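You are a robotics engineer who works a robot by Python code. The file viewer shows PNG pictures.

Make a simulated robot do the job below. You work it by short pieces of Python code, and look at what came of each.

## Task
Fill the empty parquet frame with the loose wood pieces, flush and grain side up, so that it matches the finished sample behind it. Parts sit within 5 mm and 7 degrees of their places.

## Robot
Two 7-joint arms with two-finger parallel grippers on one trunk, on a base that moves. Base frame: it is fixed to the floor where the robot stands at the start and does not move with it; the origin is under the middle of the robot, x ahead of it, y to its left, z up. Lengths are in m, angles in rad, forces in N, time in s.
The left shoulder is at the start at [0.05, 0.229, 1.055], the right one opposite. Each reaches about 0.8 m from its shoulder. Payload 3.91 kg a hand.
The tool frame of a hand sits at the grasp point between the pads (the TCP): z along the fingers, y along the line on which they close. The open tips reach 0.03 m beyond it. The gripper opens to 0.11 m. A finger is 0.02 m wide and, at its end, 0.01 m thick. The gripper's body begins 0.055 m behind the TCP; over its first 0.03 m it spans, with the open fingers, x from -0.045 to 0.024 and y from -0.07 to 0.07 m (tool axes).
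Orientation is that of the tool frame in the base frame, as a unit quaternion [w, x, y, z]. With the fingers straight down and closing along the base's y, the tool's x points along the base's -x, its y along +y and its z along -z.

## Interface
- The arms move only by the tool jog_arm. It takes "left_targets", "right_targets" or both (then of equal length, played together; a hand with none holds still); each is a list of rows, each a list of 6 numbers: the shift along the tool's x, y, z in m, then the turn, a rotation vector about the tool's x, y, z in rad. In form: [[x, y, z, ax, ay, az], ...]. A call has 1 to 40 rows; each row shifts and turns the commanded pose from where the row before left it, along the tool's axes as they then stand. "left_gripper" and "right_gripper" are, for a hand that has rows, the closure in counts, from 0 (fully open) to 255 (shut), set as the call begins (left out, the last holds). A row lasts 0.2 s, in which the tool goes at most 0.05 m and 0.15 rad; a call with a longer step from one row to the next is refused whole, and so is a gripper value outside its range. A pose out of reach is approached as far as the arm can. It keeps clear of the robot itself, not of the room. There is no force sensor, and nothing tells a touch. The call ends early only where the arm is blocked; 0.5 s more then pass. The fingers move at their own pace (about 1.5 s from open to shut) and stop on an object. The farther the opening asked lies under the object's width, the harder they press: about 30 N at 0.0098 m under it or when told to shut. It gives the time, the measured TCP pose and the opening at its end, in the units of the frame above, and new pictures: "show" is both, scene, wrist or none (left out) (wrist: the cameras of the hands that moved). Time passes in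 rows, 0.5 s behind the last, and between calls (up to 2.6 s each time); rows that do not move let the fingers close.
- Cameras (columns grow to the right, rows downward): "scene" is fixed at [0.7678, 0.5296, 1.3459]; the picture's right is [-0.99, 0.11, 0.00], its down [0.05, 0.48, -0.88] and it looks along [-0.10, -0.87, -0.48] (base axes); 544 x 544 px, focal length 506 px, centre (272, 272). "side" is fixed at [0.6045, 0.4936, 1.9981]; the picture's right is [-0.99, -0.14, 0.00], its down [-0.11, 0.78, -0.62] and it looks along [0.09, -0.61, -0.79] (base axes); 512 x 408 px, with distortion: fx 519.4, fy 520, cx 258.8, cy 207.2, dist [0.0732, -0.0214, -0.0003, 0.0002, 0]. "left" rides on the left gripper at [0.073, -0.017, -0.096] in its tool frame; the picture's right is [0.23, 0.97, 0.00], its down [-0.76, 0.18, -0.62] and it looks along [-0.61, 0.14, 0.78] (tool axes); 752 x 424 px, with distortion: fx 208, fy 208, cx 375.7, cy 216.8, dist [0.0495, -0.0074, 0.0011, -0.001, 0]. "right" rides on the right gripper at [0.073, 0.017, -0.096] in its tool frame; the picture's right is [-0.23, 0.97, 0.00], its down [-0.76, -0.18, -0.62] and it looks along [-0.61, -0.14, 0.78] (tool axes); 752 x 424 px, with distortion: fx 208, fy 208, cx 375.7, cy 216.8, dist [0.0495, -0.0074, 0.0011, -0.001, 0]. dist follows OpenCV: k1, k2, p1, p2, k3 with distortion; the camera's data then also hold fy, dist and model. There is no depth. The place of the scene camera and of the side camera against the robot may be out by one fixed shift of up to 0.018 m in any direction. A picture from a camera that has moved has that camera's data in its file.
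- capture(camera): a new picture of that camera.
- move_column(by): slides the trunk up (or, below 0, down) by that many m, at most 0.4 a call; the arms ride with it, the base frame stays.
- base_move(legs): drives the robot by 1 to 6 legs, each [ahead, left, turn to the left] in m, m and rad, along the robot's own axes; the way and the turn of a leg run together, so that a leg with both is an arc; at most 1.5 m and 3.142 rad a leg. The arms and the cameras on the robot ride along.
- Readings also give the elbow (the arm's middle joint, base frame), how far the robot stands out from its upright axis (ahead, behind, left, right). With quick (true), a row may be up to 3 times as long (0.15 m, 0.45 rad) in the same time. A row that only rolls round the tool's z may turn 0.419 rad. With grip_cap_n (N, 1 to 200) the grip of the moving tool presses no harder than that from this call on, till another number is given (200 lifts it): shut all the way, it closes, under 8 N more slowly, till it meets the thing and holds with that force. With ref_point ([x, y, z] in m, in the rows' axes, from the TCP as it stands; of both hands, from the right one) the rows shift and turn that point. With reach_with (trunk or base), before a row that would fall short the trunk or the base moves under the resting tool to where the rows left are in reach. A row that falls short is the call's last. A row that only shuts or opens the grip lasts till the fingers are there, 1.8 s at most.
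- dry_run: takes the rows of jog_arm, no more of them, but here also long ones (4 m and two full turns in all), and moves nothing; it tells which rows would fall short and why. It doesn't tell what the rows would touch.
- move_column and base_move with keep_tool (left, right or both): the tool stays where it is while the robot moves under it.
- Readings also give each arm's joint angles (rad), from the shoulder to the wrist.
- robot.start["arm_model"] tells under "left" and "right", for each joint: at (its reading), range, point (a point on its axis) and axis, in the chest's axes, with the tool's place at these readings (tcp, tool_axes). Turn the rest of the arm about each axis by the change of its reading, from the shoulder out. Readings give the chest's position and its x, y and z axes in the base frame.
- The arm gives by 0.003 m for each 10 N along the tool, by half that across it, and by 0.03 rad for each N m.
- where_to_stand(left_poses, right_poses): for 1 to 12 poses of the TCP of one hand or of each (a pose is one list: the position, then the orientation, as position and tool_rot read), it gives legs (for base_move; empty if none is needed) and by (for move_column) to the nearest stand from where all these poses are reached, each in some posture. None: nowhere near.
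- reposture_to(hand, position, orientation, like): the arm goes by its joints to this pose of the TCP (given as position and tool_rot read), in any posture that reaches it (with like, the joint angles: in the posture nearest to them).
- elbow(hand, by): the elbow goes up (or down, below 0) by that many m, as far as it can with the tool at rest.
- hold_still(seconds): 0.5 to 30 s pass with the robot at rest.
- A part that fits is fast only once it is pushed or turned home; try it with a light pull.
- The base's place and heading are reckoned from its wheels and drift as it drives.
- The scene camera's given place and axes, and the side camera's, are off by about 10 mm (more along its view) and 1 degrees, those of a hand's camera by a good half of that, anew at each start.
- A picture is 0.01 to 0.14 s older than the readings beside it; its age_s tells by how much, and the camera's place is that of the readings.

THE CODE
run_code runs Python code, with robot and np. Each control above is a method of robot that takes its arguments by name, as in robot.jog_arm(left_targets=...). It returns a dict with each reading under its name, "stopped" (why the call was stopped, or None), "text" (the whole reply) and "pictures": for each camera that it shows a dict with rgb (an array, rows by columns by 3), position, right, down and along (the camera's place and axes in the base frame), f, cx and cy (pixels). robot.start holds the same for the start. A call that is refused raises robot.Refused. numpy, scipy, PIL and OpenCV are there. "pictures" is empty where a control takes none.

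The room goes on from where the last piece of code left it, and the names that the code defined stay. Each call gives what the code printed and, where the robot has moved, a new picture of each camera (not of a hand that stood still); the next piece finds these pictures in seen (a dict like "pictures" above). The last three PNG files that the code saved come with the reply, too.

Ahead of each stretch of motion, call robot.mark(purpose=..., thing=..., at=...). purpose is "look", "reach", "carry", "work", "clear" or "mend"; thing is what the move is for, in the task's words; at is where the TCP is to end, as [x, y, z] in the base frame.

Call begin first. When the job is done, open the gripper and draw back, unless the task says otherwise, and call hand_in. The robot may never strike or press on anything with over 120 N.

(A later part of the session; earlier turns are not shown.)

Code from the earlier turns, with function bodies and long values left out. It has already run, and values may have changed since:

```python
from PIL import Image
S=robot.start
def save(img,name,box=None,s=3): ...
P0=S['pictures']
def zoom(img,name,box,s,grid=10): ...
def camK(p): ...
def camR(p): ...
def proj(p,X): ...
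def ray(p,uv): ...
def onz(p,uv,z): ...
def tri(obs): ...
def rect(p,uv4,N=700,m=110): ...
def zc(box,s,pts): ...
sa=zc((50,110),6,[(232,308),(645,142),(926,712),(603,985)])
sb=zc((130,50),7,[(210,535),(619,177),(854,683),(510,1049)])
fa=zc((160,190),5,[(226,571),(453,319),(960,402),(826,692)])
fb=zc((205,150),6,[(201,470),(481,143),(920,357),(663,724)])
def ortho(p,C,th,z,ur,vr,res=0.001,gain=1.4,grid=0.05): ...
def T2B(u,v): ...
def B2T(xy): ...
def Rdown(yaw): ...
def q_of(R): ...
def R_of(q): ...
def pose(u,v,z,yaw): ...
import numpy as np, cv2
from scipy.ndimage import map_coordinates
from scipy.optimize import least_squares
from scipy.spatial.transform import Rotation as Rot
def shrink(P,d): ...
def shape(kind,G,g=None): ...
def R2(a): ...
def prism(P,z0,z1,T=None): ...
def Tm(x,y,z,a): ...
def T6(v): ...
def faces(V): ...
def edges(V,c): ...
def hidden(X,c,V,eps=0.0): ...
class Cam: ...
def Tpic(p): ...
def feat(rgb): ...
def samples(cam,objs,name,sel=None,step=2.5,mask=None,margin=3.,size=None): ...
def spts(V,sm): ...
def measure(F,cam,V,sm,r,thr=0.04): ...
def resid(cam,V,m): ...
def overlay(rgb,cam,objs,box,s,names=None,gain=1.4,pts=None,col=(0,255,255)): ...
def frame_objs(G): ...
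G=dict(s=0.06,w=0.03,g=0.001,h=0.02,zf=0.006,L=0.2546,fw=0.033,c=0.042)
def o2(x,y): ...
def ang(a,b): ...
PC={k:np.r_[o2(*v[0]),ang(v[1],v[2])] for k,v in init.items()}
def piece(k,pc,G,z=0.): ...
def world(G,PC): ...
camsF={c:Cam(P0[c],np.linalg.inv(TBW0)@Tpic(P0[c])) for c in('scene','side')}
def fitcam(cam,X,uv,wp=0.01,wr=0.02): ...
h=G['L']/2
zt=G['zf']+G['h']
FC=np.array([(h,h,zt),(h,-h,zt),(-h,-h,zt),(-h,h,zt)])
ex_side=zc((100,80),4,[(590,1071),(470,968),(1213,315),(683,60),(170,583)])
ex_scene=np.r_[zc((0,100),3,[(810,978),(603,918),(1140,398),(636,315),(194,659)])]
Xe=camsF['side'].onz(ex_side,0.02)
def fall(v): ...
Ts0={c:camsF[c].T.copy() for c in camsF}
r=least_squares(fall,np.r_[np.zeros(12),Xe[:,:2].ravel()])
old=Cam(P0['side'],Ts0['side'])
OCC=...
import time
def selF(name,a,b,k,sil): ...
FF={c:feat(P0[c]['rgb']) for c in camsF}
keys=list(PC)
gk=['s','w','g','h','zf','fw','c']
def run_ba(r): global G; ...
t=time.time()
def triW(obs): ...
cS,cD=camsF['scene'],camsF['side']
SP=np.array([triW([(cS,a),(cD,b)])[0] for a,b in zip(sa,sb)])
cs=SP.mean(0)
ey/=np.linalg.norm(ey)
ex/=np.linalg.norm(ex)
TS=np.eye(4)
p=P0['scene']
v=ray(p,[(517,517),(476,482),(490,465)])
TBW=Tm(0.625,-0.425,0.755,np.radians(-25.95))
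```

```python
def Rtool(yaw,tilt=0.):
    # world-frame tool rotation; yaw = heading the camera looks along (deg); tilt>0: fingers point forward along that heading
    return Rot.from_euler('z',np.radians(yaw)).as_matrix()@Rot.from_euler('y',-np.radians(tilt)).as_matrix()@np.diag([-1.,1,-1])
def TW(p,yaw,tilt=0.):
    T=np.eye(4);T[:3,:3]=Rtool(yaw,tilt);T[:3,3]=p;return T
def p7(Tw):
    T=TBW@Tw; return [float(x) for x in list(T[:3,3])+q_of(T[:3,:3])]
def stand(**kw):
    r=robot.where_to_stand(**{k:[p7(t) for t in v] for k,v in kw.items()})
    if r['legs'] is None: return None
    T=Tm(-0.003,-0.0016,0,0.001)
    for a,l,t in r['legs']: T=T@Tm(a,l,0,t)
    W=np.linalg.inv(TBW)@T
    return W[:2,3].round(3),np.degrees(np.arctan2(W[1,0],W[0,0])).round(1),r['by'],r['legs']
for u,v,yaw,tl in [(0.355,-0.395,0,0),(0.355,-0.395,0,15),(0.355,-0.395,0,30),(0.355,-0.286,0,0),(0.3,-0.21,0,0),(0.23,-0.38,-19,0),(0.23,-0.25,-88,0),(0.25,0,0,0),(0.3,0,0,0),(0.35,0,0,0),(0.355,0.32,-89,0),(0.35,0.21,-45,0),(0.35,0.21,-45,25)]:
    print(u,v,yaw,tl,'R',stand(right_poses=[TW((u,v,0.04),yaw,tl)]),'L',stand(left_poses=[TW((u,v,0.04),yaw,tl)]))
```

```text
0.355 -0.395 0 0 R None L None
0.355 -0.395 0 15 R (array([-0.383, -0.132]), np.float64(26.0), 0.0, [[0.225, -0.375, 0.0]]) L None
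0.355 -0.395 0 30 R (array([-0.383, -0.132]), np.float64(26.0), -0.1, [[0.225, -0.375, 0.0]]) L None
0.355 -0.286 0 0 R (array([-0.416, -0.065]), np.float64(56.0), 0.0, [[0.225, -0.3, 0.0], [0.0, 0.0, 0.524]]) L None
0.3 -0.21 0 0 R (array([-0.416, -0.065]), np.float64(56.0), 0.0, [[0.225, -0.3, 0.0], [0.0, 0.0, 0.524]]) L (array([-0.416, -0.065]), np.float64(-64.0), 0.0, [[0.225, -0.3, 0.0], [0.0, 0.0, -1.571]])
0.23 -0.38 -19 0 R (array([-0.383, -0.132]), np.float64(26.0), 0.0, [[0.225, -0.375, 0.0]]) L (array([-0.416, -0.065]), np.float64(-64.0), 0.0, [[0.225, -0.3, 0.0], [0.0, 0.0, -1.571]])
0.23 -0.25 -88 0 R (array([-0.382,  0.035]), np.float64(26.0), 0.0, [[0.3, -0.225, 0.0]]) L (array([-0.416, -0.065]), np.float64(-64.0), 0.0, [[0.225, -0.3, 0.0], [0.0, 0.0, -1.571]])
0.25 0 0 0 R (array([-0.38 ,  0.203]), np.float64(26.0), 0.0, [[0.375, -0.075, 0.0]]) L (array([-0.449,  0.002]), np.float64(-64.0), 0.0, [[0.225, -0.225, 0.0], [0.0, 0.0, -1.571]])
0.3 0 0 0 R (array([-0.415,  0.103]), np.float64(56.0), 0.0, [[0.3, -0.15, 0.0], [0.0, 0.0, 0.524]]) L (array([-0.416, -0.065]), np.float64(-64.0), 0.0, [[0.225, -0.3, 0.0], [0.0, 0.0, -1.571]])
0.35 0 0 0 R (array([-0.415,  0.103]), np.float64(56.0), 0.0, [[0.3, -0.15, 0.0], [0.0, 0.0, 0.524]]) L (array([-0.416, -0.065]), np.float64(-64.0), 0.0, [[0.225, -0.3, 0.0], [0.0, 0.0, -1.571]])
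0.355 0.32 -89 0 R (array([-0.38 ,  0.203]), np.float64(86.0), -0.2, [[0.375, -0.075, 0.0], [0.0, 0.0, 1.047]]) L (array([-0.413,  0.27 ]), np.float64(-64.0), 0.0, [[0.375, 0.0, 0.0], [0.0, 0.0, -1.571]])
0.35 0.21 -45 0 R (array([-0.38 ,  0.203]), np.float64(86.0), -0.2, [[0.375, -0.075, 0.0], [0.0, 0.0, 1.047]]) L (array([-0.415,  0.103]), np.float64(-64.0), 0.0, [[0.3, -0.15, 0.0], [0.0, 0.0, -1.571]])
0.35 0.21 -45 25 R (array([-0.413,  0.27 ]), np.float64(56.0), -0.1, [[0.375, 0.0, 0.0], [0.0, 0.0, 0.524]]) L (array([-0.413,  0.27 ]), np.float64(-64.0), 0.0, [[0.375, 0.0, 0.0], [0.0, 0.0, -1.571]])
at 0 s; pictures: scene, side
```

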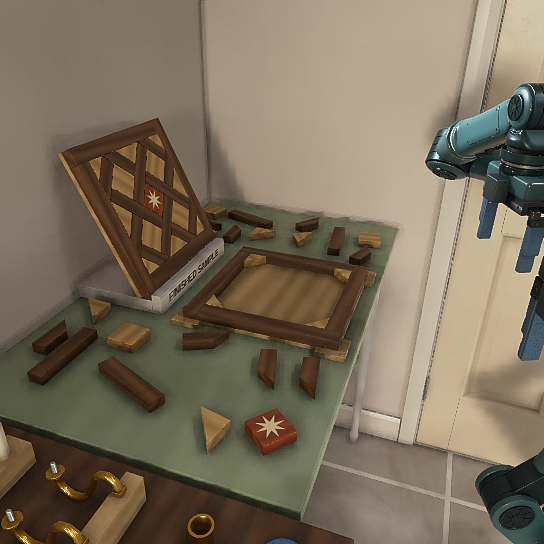

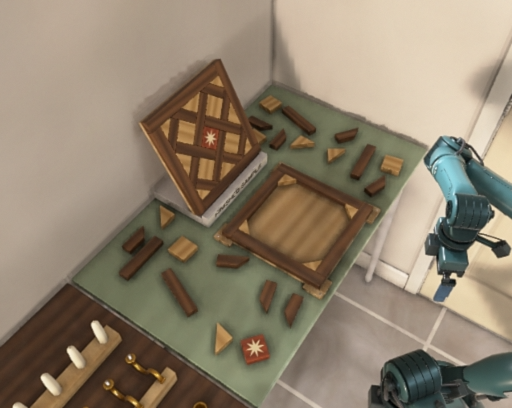

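```python
def Ttool(r,hand):
    T=np.eye(4);T[:3,:3]=R_of(r[hand+'_tool_rot']);T[:3,3]=r[hand+'_position'];return T
HE0={h:np.linalg.inv(Ttool(S,h))@Tpic(P0[h]) for h in('left','right')}
for h in HE0: print(h,HE0[h].round(4))
def box(x0,x1,y0,y1,z0,z1,T=None): return prism(np.array([(x0,y0),(x1,y0),(x1,y1),(x0,y1)]),z0,z1,T)
def onplane(c,uv,ax,val):
    v=c.ray(uv); return c.c+v*((val-c.c[ax])/v[:,ax])[:,None]
c=Cam(P0['right'],HE0['right'])
print('plate',onplane(c,[(191,290),(573,236),(141,365),(652,310)],0,0.024).round(4))
print('body',onplane(c,[(150,378),(642,322),(106,420),(728,410)],0,0.03).round(4))
hb={'body':box(-0.045,0.024,-0.07,0.07,-0.085,-0.055),'f1':box(-0.01,0.01,0.055,0.065,-0.03,0.03),'f2':box(-0.01,0.01,-0.065,-0.055,-0.03,0.03)}
Image.fromarray(overlay(P0['right']['rgb'],c,hb,(100,100,700,424),2.5)).save('a.png')
Tt=np.linalg.inv(TBW)@Ttool(S,'right')
hw={k:v@Tt[:3,:3].T+Tt[:3,3] for k,v in hb.items()}
a=overlay(P0['scene']['rgb'],cS,hw,(440,70,544,290),5); b=overlay(P0['side']['rgb'],cD,hw,(408,180,512,317),8)
Image.fromarray(np.hstack([a[:1096],b[:1096]])).save('b.png')
r=robot.dry_run(right_targets=[[-0.1,0,0.1,0,0,0.5]]); print({k:v for k,v in r.items() if k!='pictures'})
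r=robot.dry_run(right_targets=[[-0.5,0,0.1,0,0,0.5]]); print({k:v for k,v in r.items() if k!='pictures'})
```

```text
left [[ 0.228  -0.7624 -0.6056  0.0733]
 [ 0.9737  0.1773  0.1434 -0.0189]
 [-0.002  -0.6223  0.7827 -0.0958]
 [ 0.      0.      0.      1.    ]]
right [[-2.268e-01 -7.621e-01 -6.065e-01  7.220e-02]
 [ 9.739e-01 -1.776e-01 -1.411e-01  1.780e-02]
 [-2.000e-04 -6.227e-01  7.825e-01 -9.530e-02]
 [ 0.000e+00  0.000e+00  0.000e+00  1.000e+00]]
plate [[ 0.024  -0.0565 -0.0541]
 [ 0.024   0.0581 -0.0555]
 [ 0.024  -0.0533 -0.0751]
 [ 0.024   0.0578 -0.0746]]
body [[ 0.03   -0.0395 -0.0803]
 [ 0.03    0.0501 -0.0788]
 [ 0.03   -0.0429 -0.0862]
 [ 0.03    0.0501 -0.0888]]
{'stopped': None, 'text': 'every row is in reach', 'every row is in reach': ''}
{'stopped': None, 'text': 'right hand would fall short: row 1 (row 1: the arm is stretched; short by 0.188 m and 0.192 rad; no clear posture reaches the last pose from here; it does with the base 0.3 m ahead and 0.0 to the left; with reach_with the robot looks for a place from which the rows are in reach)', 'right hand would fall short': 'row 1 (row 1: the arm is stretched; short by 0.188 m and 0.192 rad; no clear posture reaches the last pose from here; it does with the base 0.3 m ahead and 0.0 to the left; with reach_with the robot looks for a place from which the rows are in reach)'}
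at 0 s; pictures: scene, side, a.png, b.png
```

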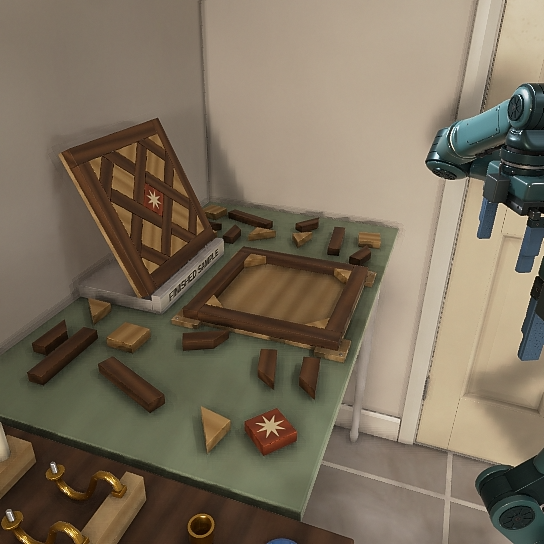

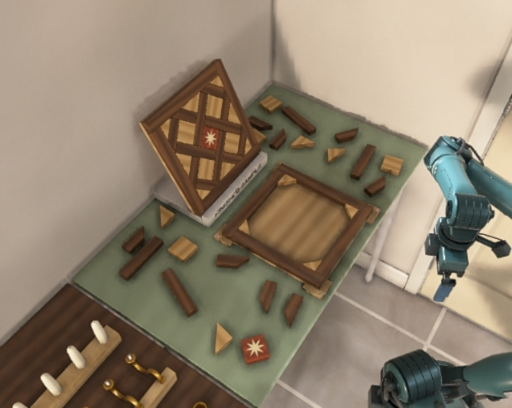

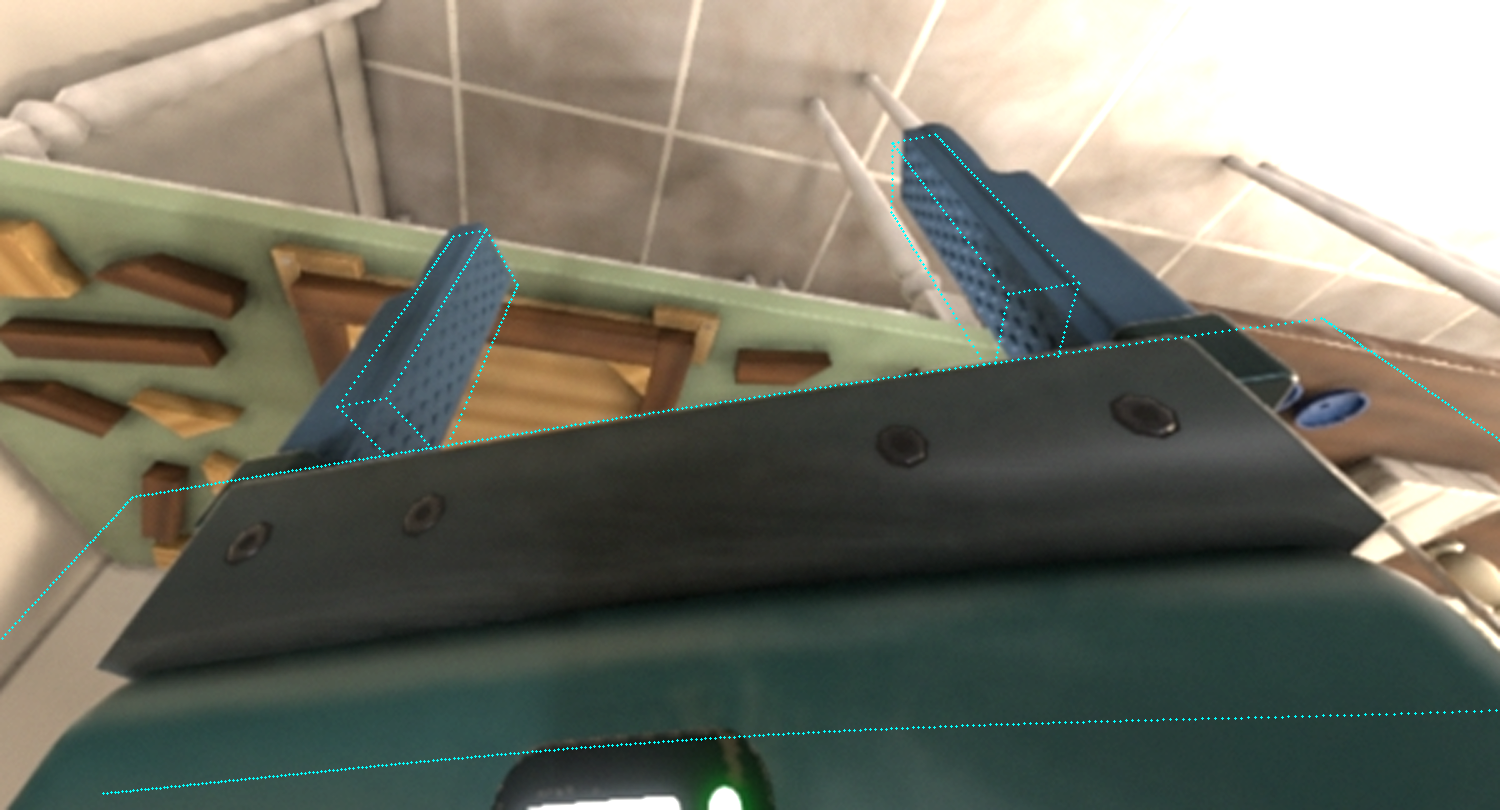

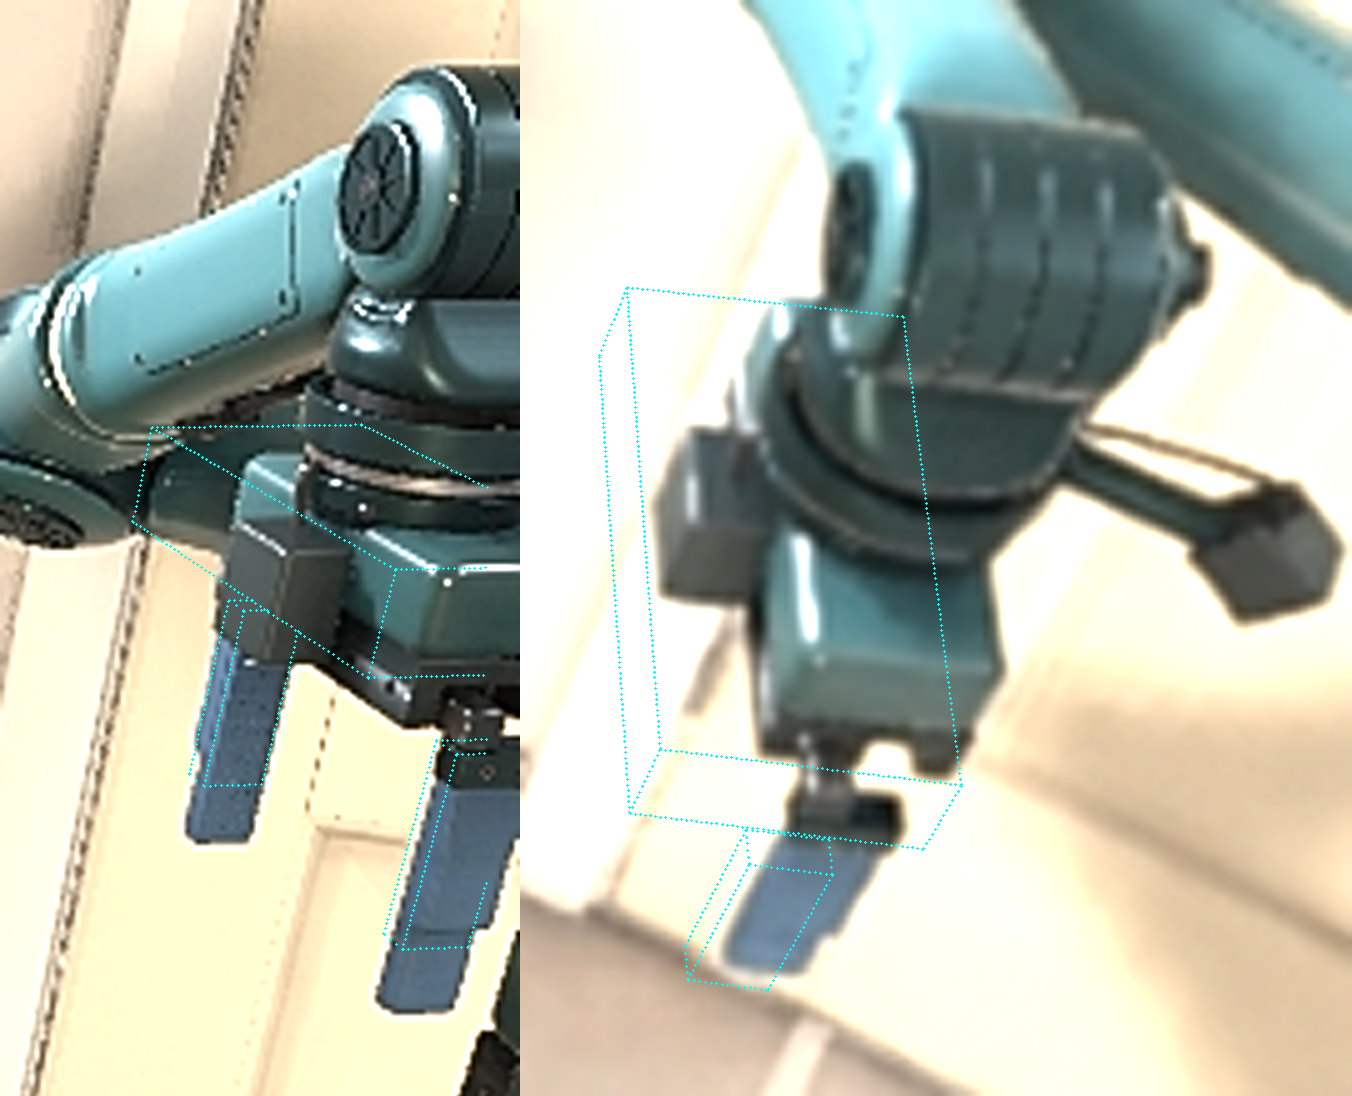

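```python
def crop(img,box,s,gain=1.6):
    a=cv2.resize(np.ascontiguousarray(img[box[1]:box[3],box[0]:box[2]]),None,fx=s,fy=s,interpolation=cv2.INTER_CUBIC)
    return np.clip(a*float(gain),0,255).astype(np.uint8)
a=np.hstack([crop(P0['right']['rgb'],(205,180,315,290),8),crop(P0['right']['rgb'],(450,140,560,250),8)])
b=np.hstack([crop(P0['left']['rgb'],(205,145,315,255),8,2.2),crop(P0['left']['rgb'],(435,180,545,290),8,2.2)])
Image.fromarray(a).save('a.png');Image.fromarray(b).save('b.png')
```

```text
at 0 s; pictures: a.png, b.png
```

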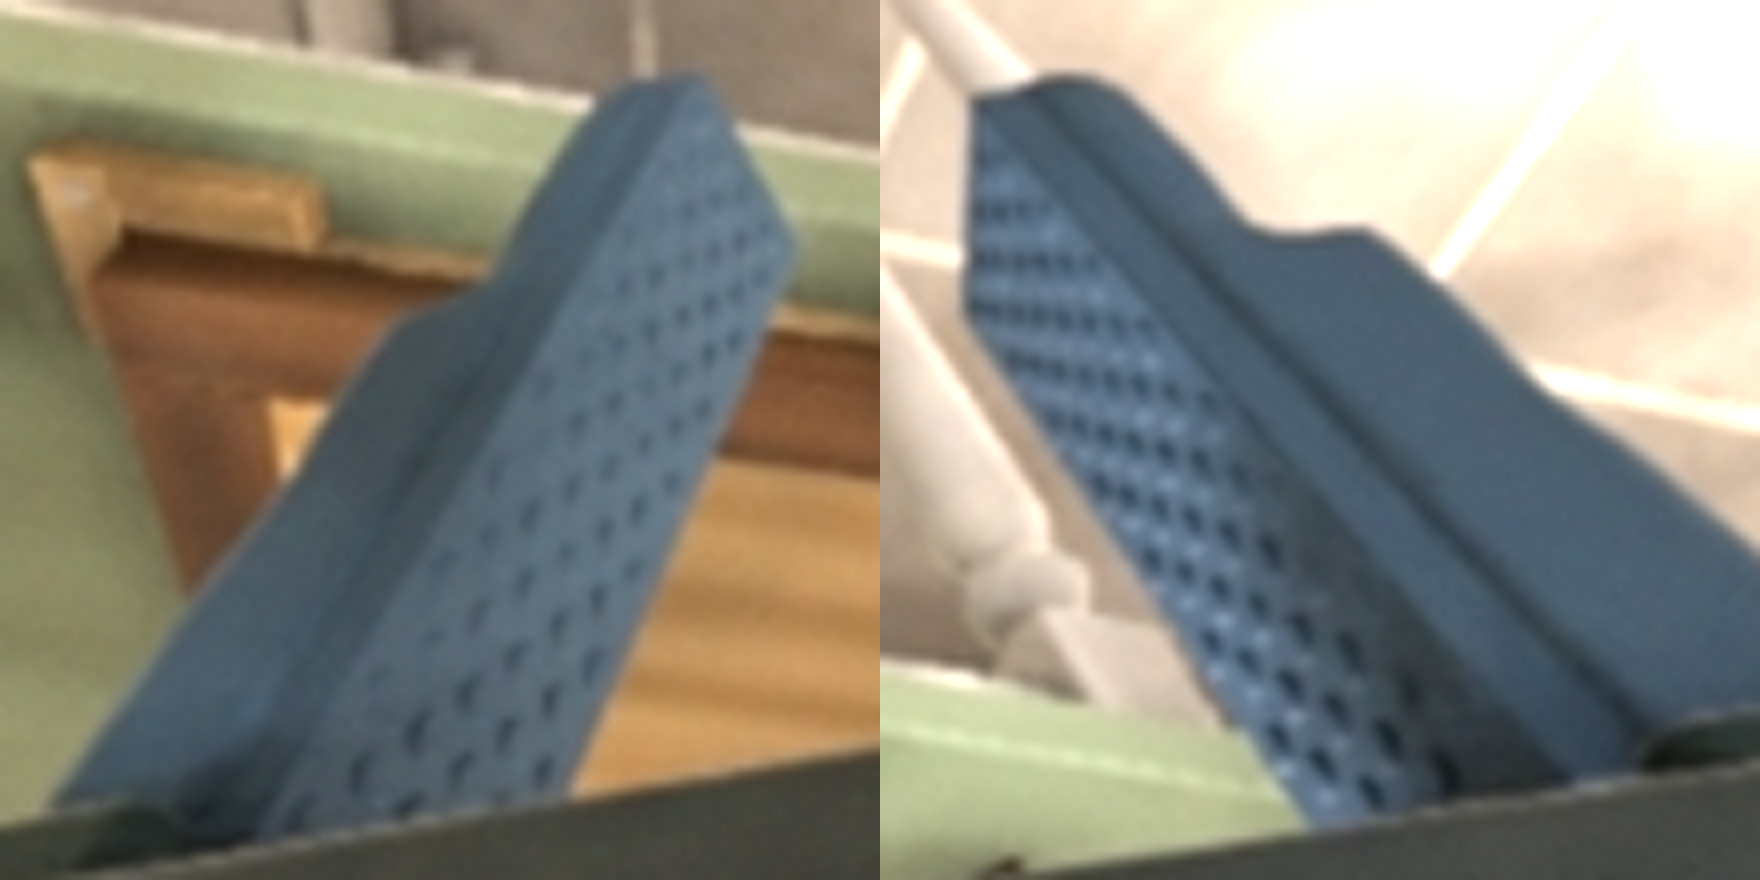

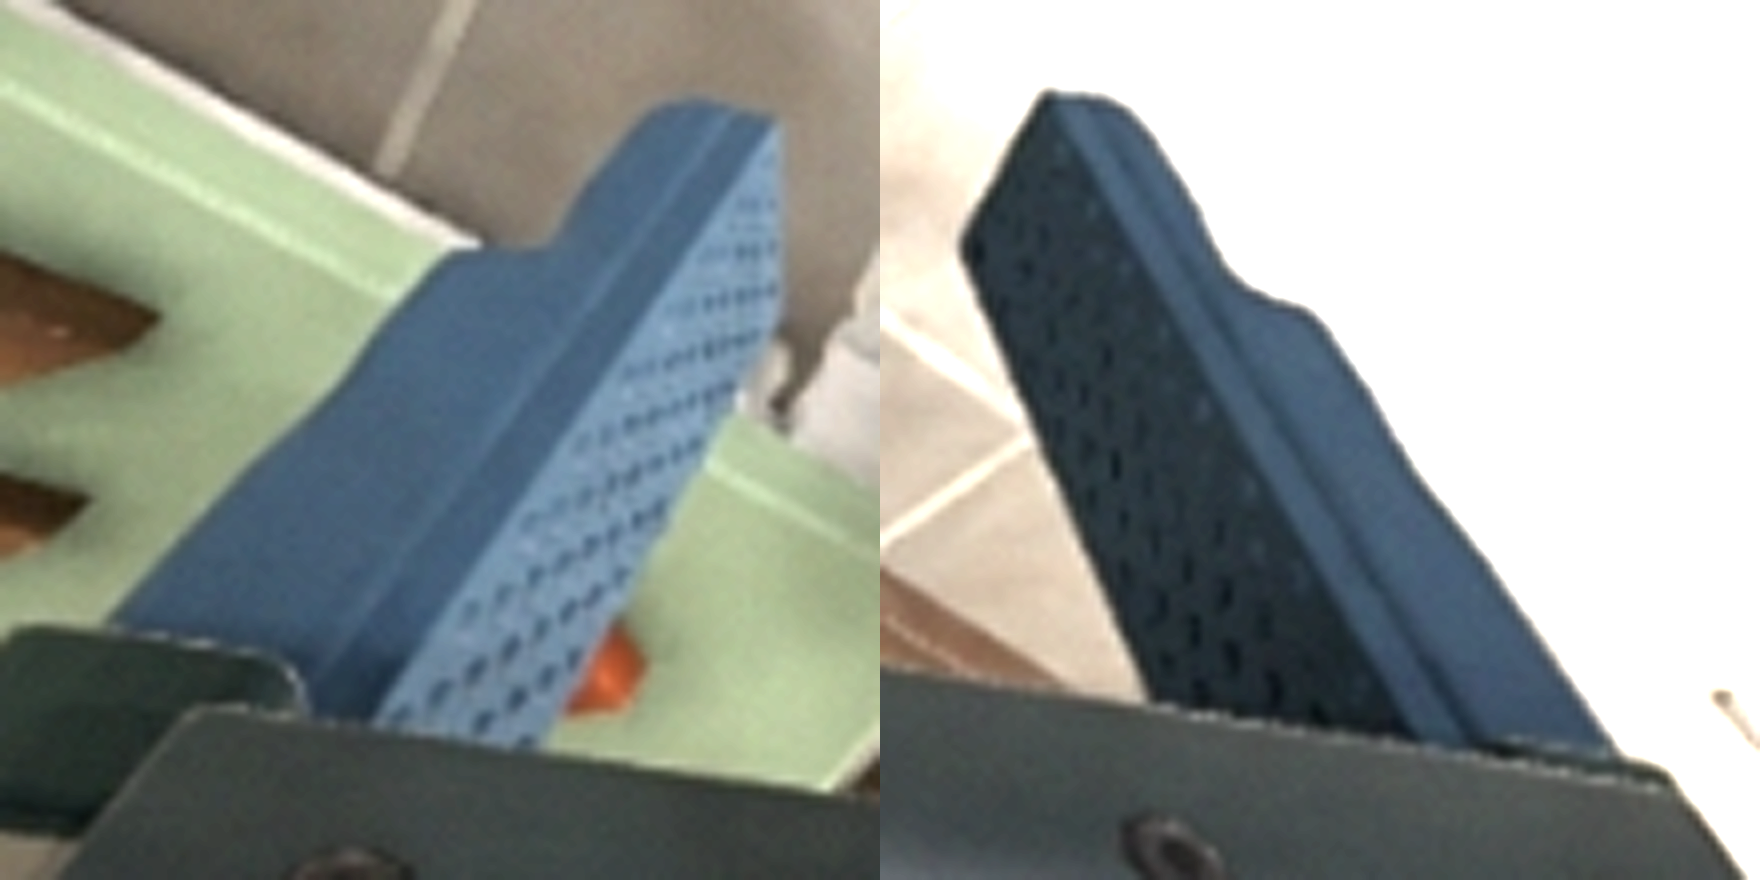

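```python
src2=r'''
def feat(rgb):
    a=rgb.astype(np.float32)/255.; m=a.mean(2)
    return np.stack([m,1.5*(a[...,0]-a[...,1]),1.0*(a[...,1]-a[...,2])],-1)
def measure(F,cam,V,sm,r,thr=0.035):
    X,d=spts(V,sm); uv=cam.proj(X); tg=cam.proj(X+1e-3*d)-uv; tg/=np.linalg.norm(tg,axis=1,keepdims=True)+1e-12
    n=np.c_[-tg[:,1],tg[:,0]]; o=np.arange(-r-1.5,r+1.51,0.25); prof=0
    for k in(-1,0,1):
        q=uv[:,None]+o[None,:,None]*n[:,None]+k*tg[:,None]
        prof=prof+np.stack([map_coordinates(F[...,c],[q[...,1],q[...,0]],order=1,mode='nearest') for c in range(3)],-1)/3
    g=np.linalg.norm(prof[:,6:]-prof[:,:-6],axis=2)/1.5/(prof[...,0].mean(1,keepdims=True)+0.05); oo=o[3:-3]
    sc=g*np.exp(-0.5*(oo/(1.2*r))**2); i=sc[:,3:-3].argmax(1)+3; I=np.arange(len(i))
    for _ in range(3):
        j=np.clip(i[:,None]+np.array([-1,0,1]),3,len(oo)-4); i=j[I,g[I[:,None],j].argmax(1)]
    idx=i[:,None]+np.arange(-3,4); gg=g[I[:,None],idx]; x=np.arange(-3,4)
    b=(gg*x).sum(1)/28.; a2=(gg*(x*x-4)).sum(1)/84.
    off=oo[i]+0.25*np.clip(-b/(2*np.minimum(a2,-1e-9)),-2,2)
    ok=(g[I,i]>thr)&(i>3)&(i<len(oo)-4)
    return sm[ok],(uv+off[:,None]*n)[ok],n[ok],g[I,i][ok]
def gn(VAR,FAC,free,iters=4,cov=False):
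    "FAC: (fn,[vars],robust scale or None)"
    free=list(free); off={}; n=0
    for k in free: off[k]=n; n+=len(VAR[k])
    FAC=[f for f in FAC if any(v in off for v in f[1])]
    for it in range(iters):
        H=np.eye(n)*1e-3; b=np.zeros(n)
        for fn,vs,c in FAC:
            a=[VAR[v] for v in vs]; r=fn(*a)
            if len(r)==0: continue
            J=[];ix=[]
            for i,v in enumerate(vs):
                if v not in off: continue
                for j in range(len(a[i])):
                    aa=list(a); aa[i]=a[i].copy(); aa[i][j]+=1e-6; J.append((fn(*aa)-r)/1e-6); ix.append(off[v]+j)
            J=np.array(J).T; w=np.ones(len(r)) if c is None else 1/(1+(r/c)**2)
            H[np.ix_(ix,ix)]+=J.T@(J*w[:,None]); b[ix]+=J.T@(w*r)
        d=-np.linalg.solve(H,b)
        for k in free: VAR[k]=VAR[k]+d[off[k]:off[k]+len(VAR[k])]
        if abs(d).max()<1e-5: break
    if cov:
        s=np.sqrt(np.diag(np.linalg.inv(H))); return {k:s[off[k]:off[k]+len(VAR[k])] for k in free}
def prior(name,mu,sig):
    mu=np.array(mu,float).copy(); sig=np.array(sig,float)
    return (lambda x:(x-mu)/sig,[name],None)
'''
open('vis2.py','w').write(src2); exec(src2)
def nominalHE(h):
    T=HE0[h].copy(); T[:3,3]=[0.073,-0.017 if h=='left' else 0.017,-0.096]; return T
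HEN={h:nominalHE(h) for h in HE0}
pad={'right':[zc((205,180),8,[(697,72),(797,240),(258,838),(570,797)]),zc((450,140),8,[(92,97),(85,315),(695,775),(432,827)])],
     'left':[zc((205,145),8,[(783,115),(785,335),(372,720),(540,748)]),zc((435,180),8,[(165,88),(77,252),(532,737),(270,703)])]}
def linedist(c,A,B,uv):
    v=c.ray(uv)[0]; n=np.cross(A-c.c,B-c.c); return n@v/np.linalg.norm(n)/np.linalg.norm(v)*208
VAR={'he_left':np.zeros(6),'he_right':np.zeros(6),'pad':np.array([0.01,0.03,0.0])}
def padf(h):
    def f(he,pd):
        c=Cam(P0[h],HEN[h]@T6(he)); out=[]
        for sg,q in zip((-1,1),pad[h]):
            y=sg*(0.055+pd[2]); X=np.array([(pd[0],y,pd[1]),(-pd[0],y,pd[1])])
            out+=list((c.proj(X)-q[:2]).ravel())+[linedist(c,X[i],X[i]-[0,0,0.05],q[2+i]) for i in(0,1)]
        return np.array(out)/0.5
    return f
FAC=[(padf(h),['he_'+h,'pad'],None) for h in HEN]+[prior('he_'+h,np.zeros(6),[0.004]*3+[0.008]*3) for h in HEN]+[prior('pad',[0.01,0.03,0],[0.0005,0.0005,0.0002])]
sd=gn(VAR,FAC,VAR,cov=True)
for k in VAR: print(k,VAR[k].round(4),sd[k].round(4))
for h in HEN: print((padf(h)(VAR['he_'+h],VAR['pad'])*0.5).round(2),(HEN[h]@T6(VAR['he_'+h]))[:3,3].round(4))
O={**world(G,PC)}
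Tb=Tm(0.625,-0.425,0.765,np.radians(-25.95))
ims=[overlay(P0[h]['rgb'],Cam(P0[h],np.linalg.inv(Tb)@Ttool(S,h)@HEN[h]@T6(VAR['he_'+h])),O,b,3.5) for h,b in(('right',(40,160,460,340)),('left',(0,90,420,320)))]
Image.fromarray(np.vstack(ims)).save('a.png')
```

```text
he_left [-0.0016  0.0014 -0.0076  0.     -0.0107  0.0069] [0.0007 0.0008 0.0008 0.0045 0.0045 0.0025]
he_right [-0.002   0.001   0.006  -0.0085  0.0149  0.0069] [0.0006 0.0006 0.0007 0.0039 0.0043 0.0022]
pad [ 0.0097  0.03   -0.    ] [0.0001 0.0005 0.0002]
[-0.18  0.95 -0.36 -1.6  -0.02  0.34 -0.04  0.33 -0.06  0.28  0.32 -0.03] [ 0.0762 -0.0194 -0.1028]
[ 0.28 -0.49  0.48  0.89 -0.43 -0.01  0.03 -0.45 -0.13  0.28 -0.25  0.09] [ 0.0691  0.014  -0.092 ]
at 0 s; pictures: a.png
```

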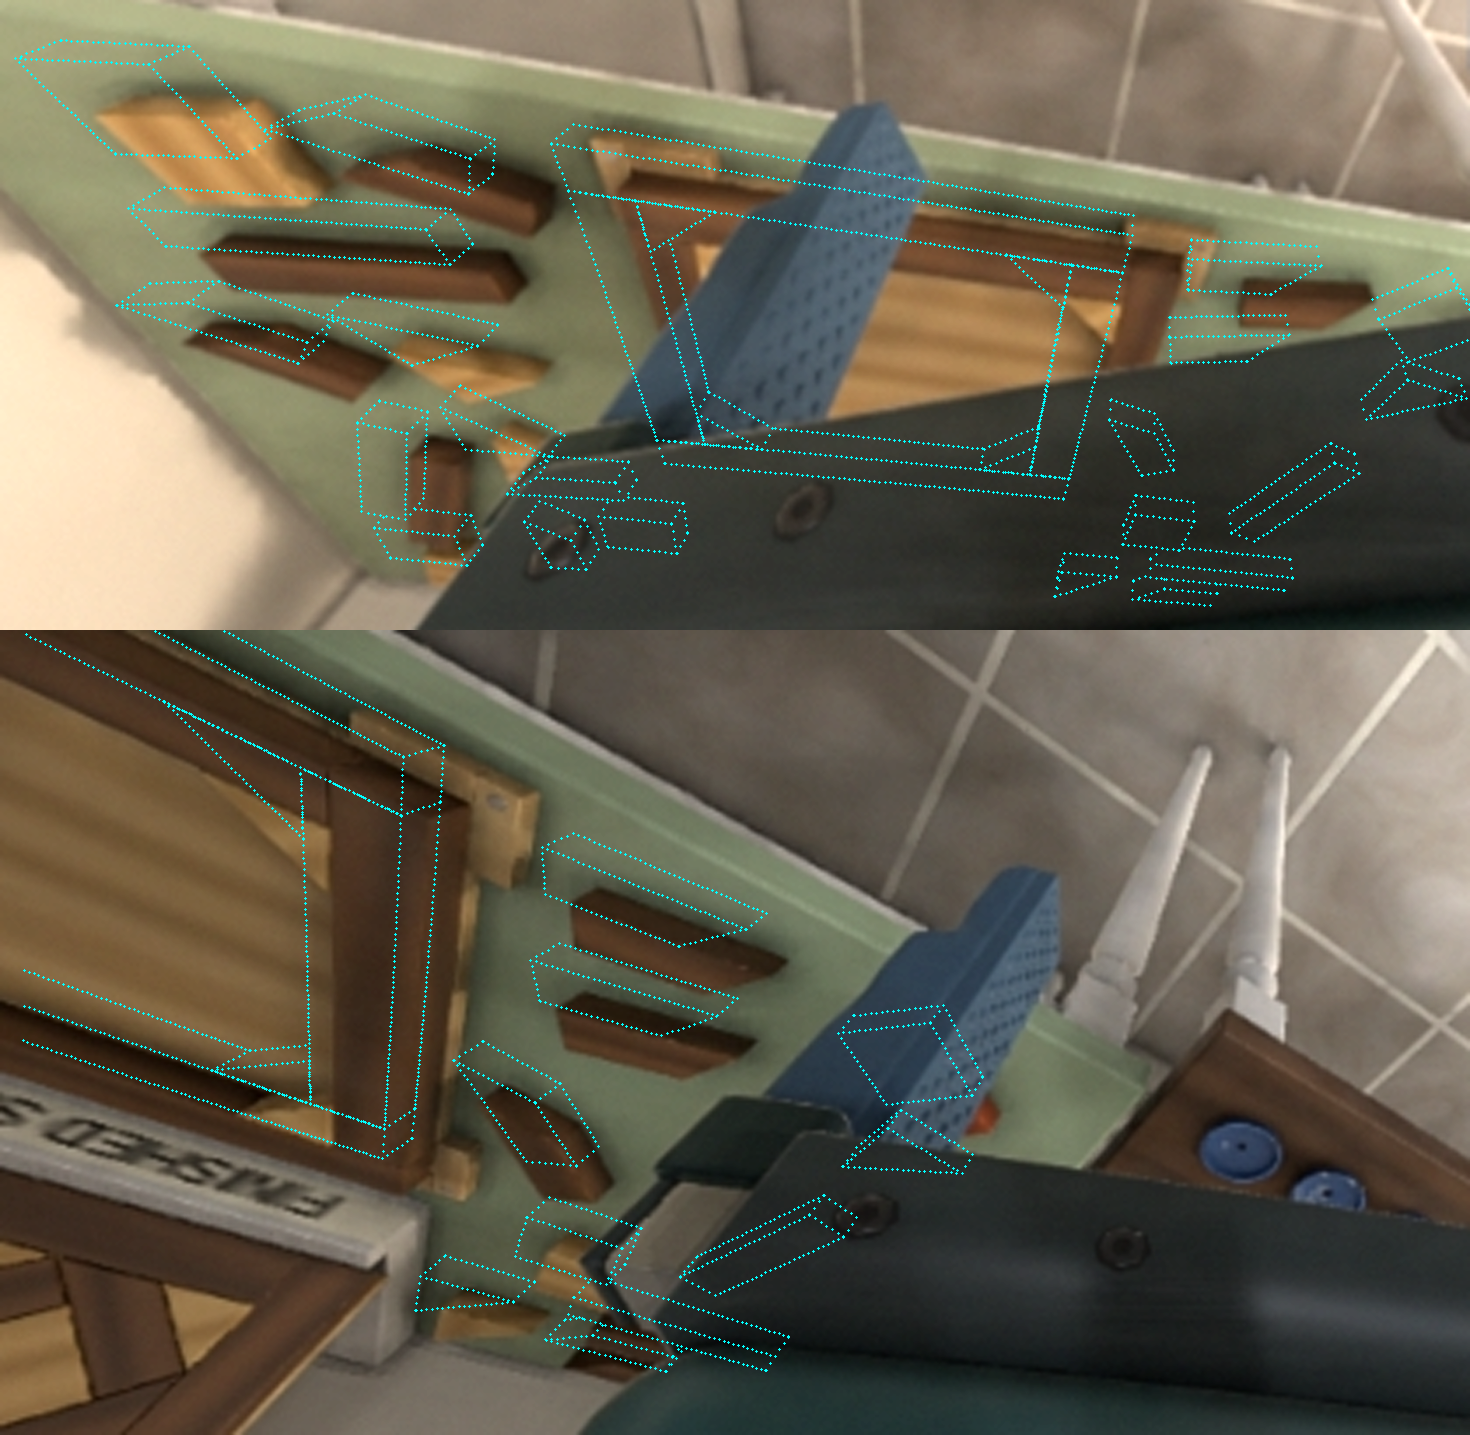

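```python
O=world(G,PC); zt=G['zf']+G['h']; h=G['L']/2
pr=[((-h,-h,zt),(716,330)),((-h,h,zt),(1080,382)),(O['S4'][2],(1297,377)),(O['S7'][2],(279,413))]
pl=[((-h,h,zt),(377,428)),((h,h,zt),(381,790)),(O['S4'][2],(900,580)),(O['S3'][2],(865,672))]
VAR['st0']=np.array([0.625,-0.425,0.765,np.radians(-25.95)]); VAR['sc']=np.array([1.0])
def ptf(hn,pts,b,s):
    X=np.array([p[0] for p in pts],float); uv=zc(b,s,[p[1] for p in pts]); Tt=Ttool(S,hn)
    return lambda he,st,sc:(Cam(P0[hn],np.linalg.inv(Tm(*st))@Tt@HEN[hn]@T6(he)).proj(X*sc[0])-uv).ravel()
F2=[(ptf('right',pr,(0,120),3),['he_right','st0','sc'],None),(ptf('left',pl,(0,40),4),['he_left','st0','sc'],None),prior('sc',[1],[0.01])]
sd=gn(VAR,FAC+F2,VAR,iters=8,cov=True)
for k in VAR: print(k,VAR[k].round(4),sd[k].round(4))
# static masks of the hand in the wrist pictures
def handmask(hn,width):
    c=Cam(P0[hn],HEN[hn]@T6(VAR['he_'+hn])); g=np.stack(np.meshgrid(np.arange(0,752,2),np.arange(0,424,2)),-1).reshape(-1,2)
    if hn not in RAYS: RAYS[hn]=c.ray(g)
    X=c.c+RAYS[hn]*0.3; w=width/2
    B=[box(-0.03,0.026,-0.061,0.061,-0.11,-0.053),box(-0.03,0.034,-0.06,0.06,-0.11,-0.075)]
    for sg in(-1,1):
        for (x,t,z0,z1) in[(0.0105,0.0115,-0.04,0.031),(0.0115,0.017,-0.04,0.012),(0.016,0.019,-0.06,-0.036)]:
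            a,b=sorted((sg*(w-0.0005),sg*(w+t))); B.append(box(-x,x,a,b,z0,z1))
    m=np.zeros(len(g),bool)
    for V in B: m|=hidden(X,c.c,V)
    m=cv2.resize(m.reshape(212,376).astype(np.uint8),(752,424),interpolation=cv2.INTER_NEAREST)
    return cv2.dilate(m,np.ones((7,7),np.uint8))==0
RAYS={}
ims=[]
for hn,b in(('right',(40,130,600,340)),('left',(0,90,560,320))):
    im=P0[hn]['rgb'].copy(); m=handmask(hn,0.11); im[~m,2]=np.minimum(255,im[~m,2].astype(int)+60)
    ims.append(overlay(im,Cam(P0[hn],np.linalg.inv(Tm(*VAR['st0']))@Ttool(S,hn)@HEN[hn]@T6(VAR['he_'+hn])),{k:v*VAR['sc'][0] for k,v in O.items()},b,3))
Image.fromarray(np.vstack(ims)).save('a.png')
```

```text
he_left [-0.003   0.0001 -0.007  -0.0081 -0.0017  0.0039] [0.0005 0.0007 0.0008 0.0038 0.0032 0.0021]
he_right [-0.0012  0.0018  0.0058 -0.0025  0.0088  0.0061] [0.0005 0.0006 0.0007 0.0033 0.0033 0.0021]
pad [ 0.0096  0.03   -0.    ] [0.0001 0.0005 0.0002]
st0 [ 0.6424 -0.3936  0.7847 -0.4377] [0.0027 0.0031 0.0029 0.0042]
sc [0.9905] [0.0069]
at 0 s; pictures: a.png
```

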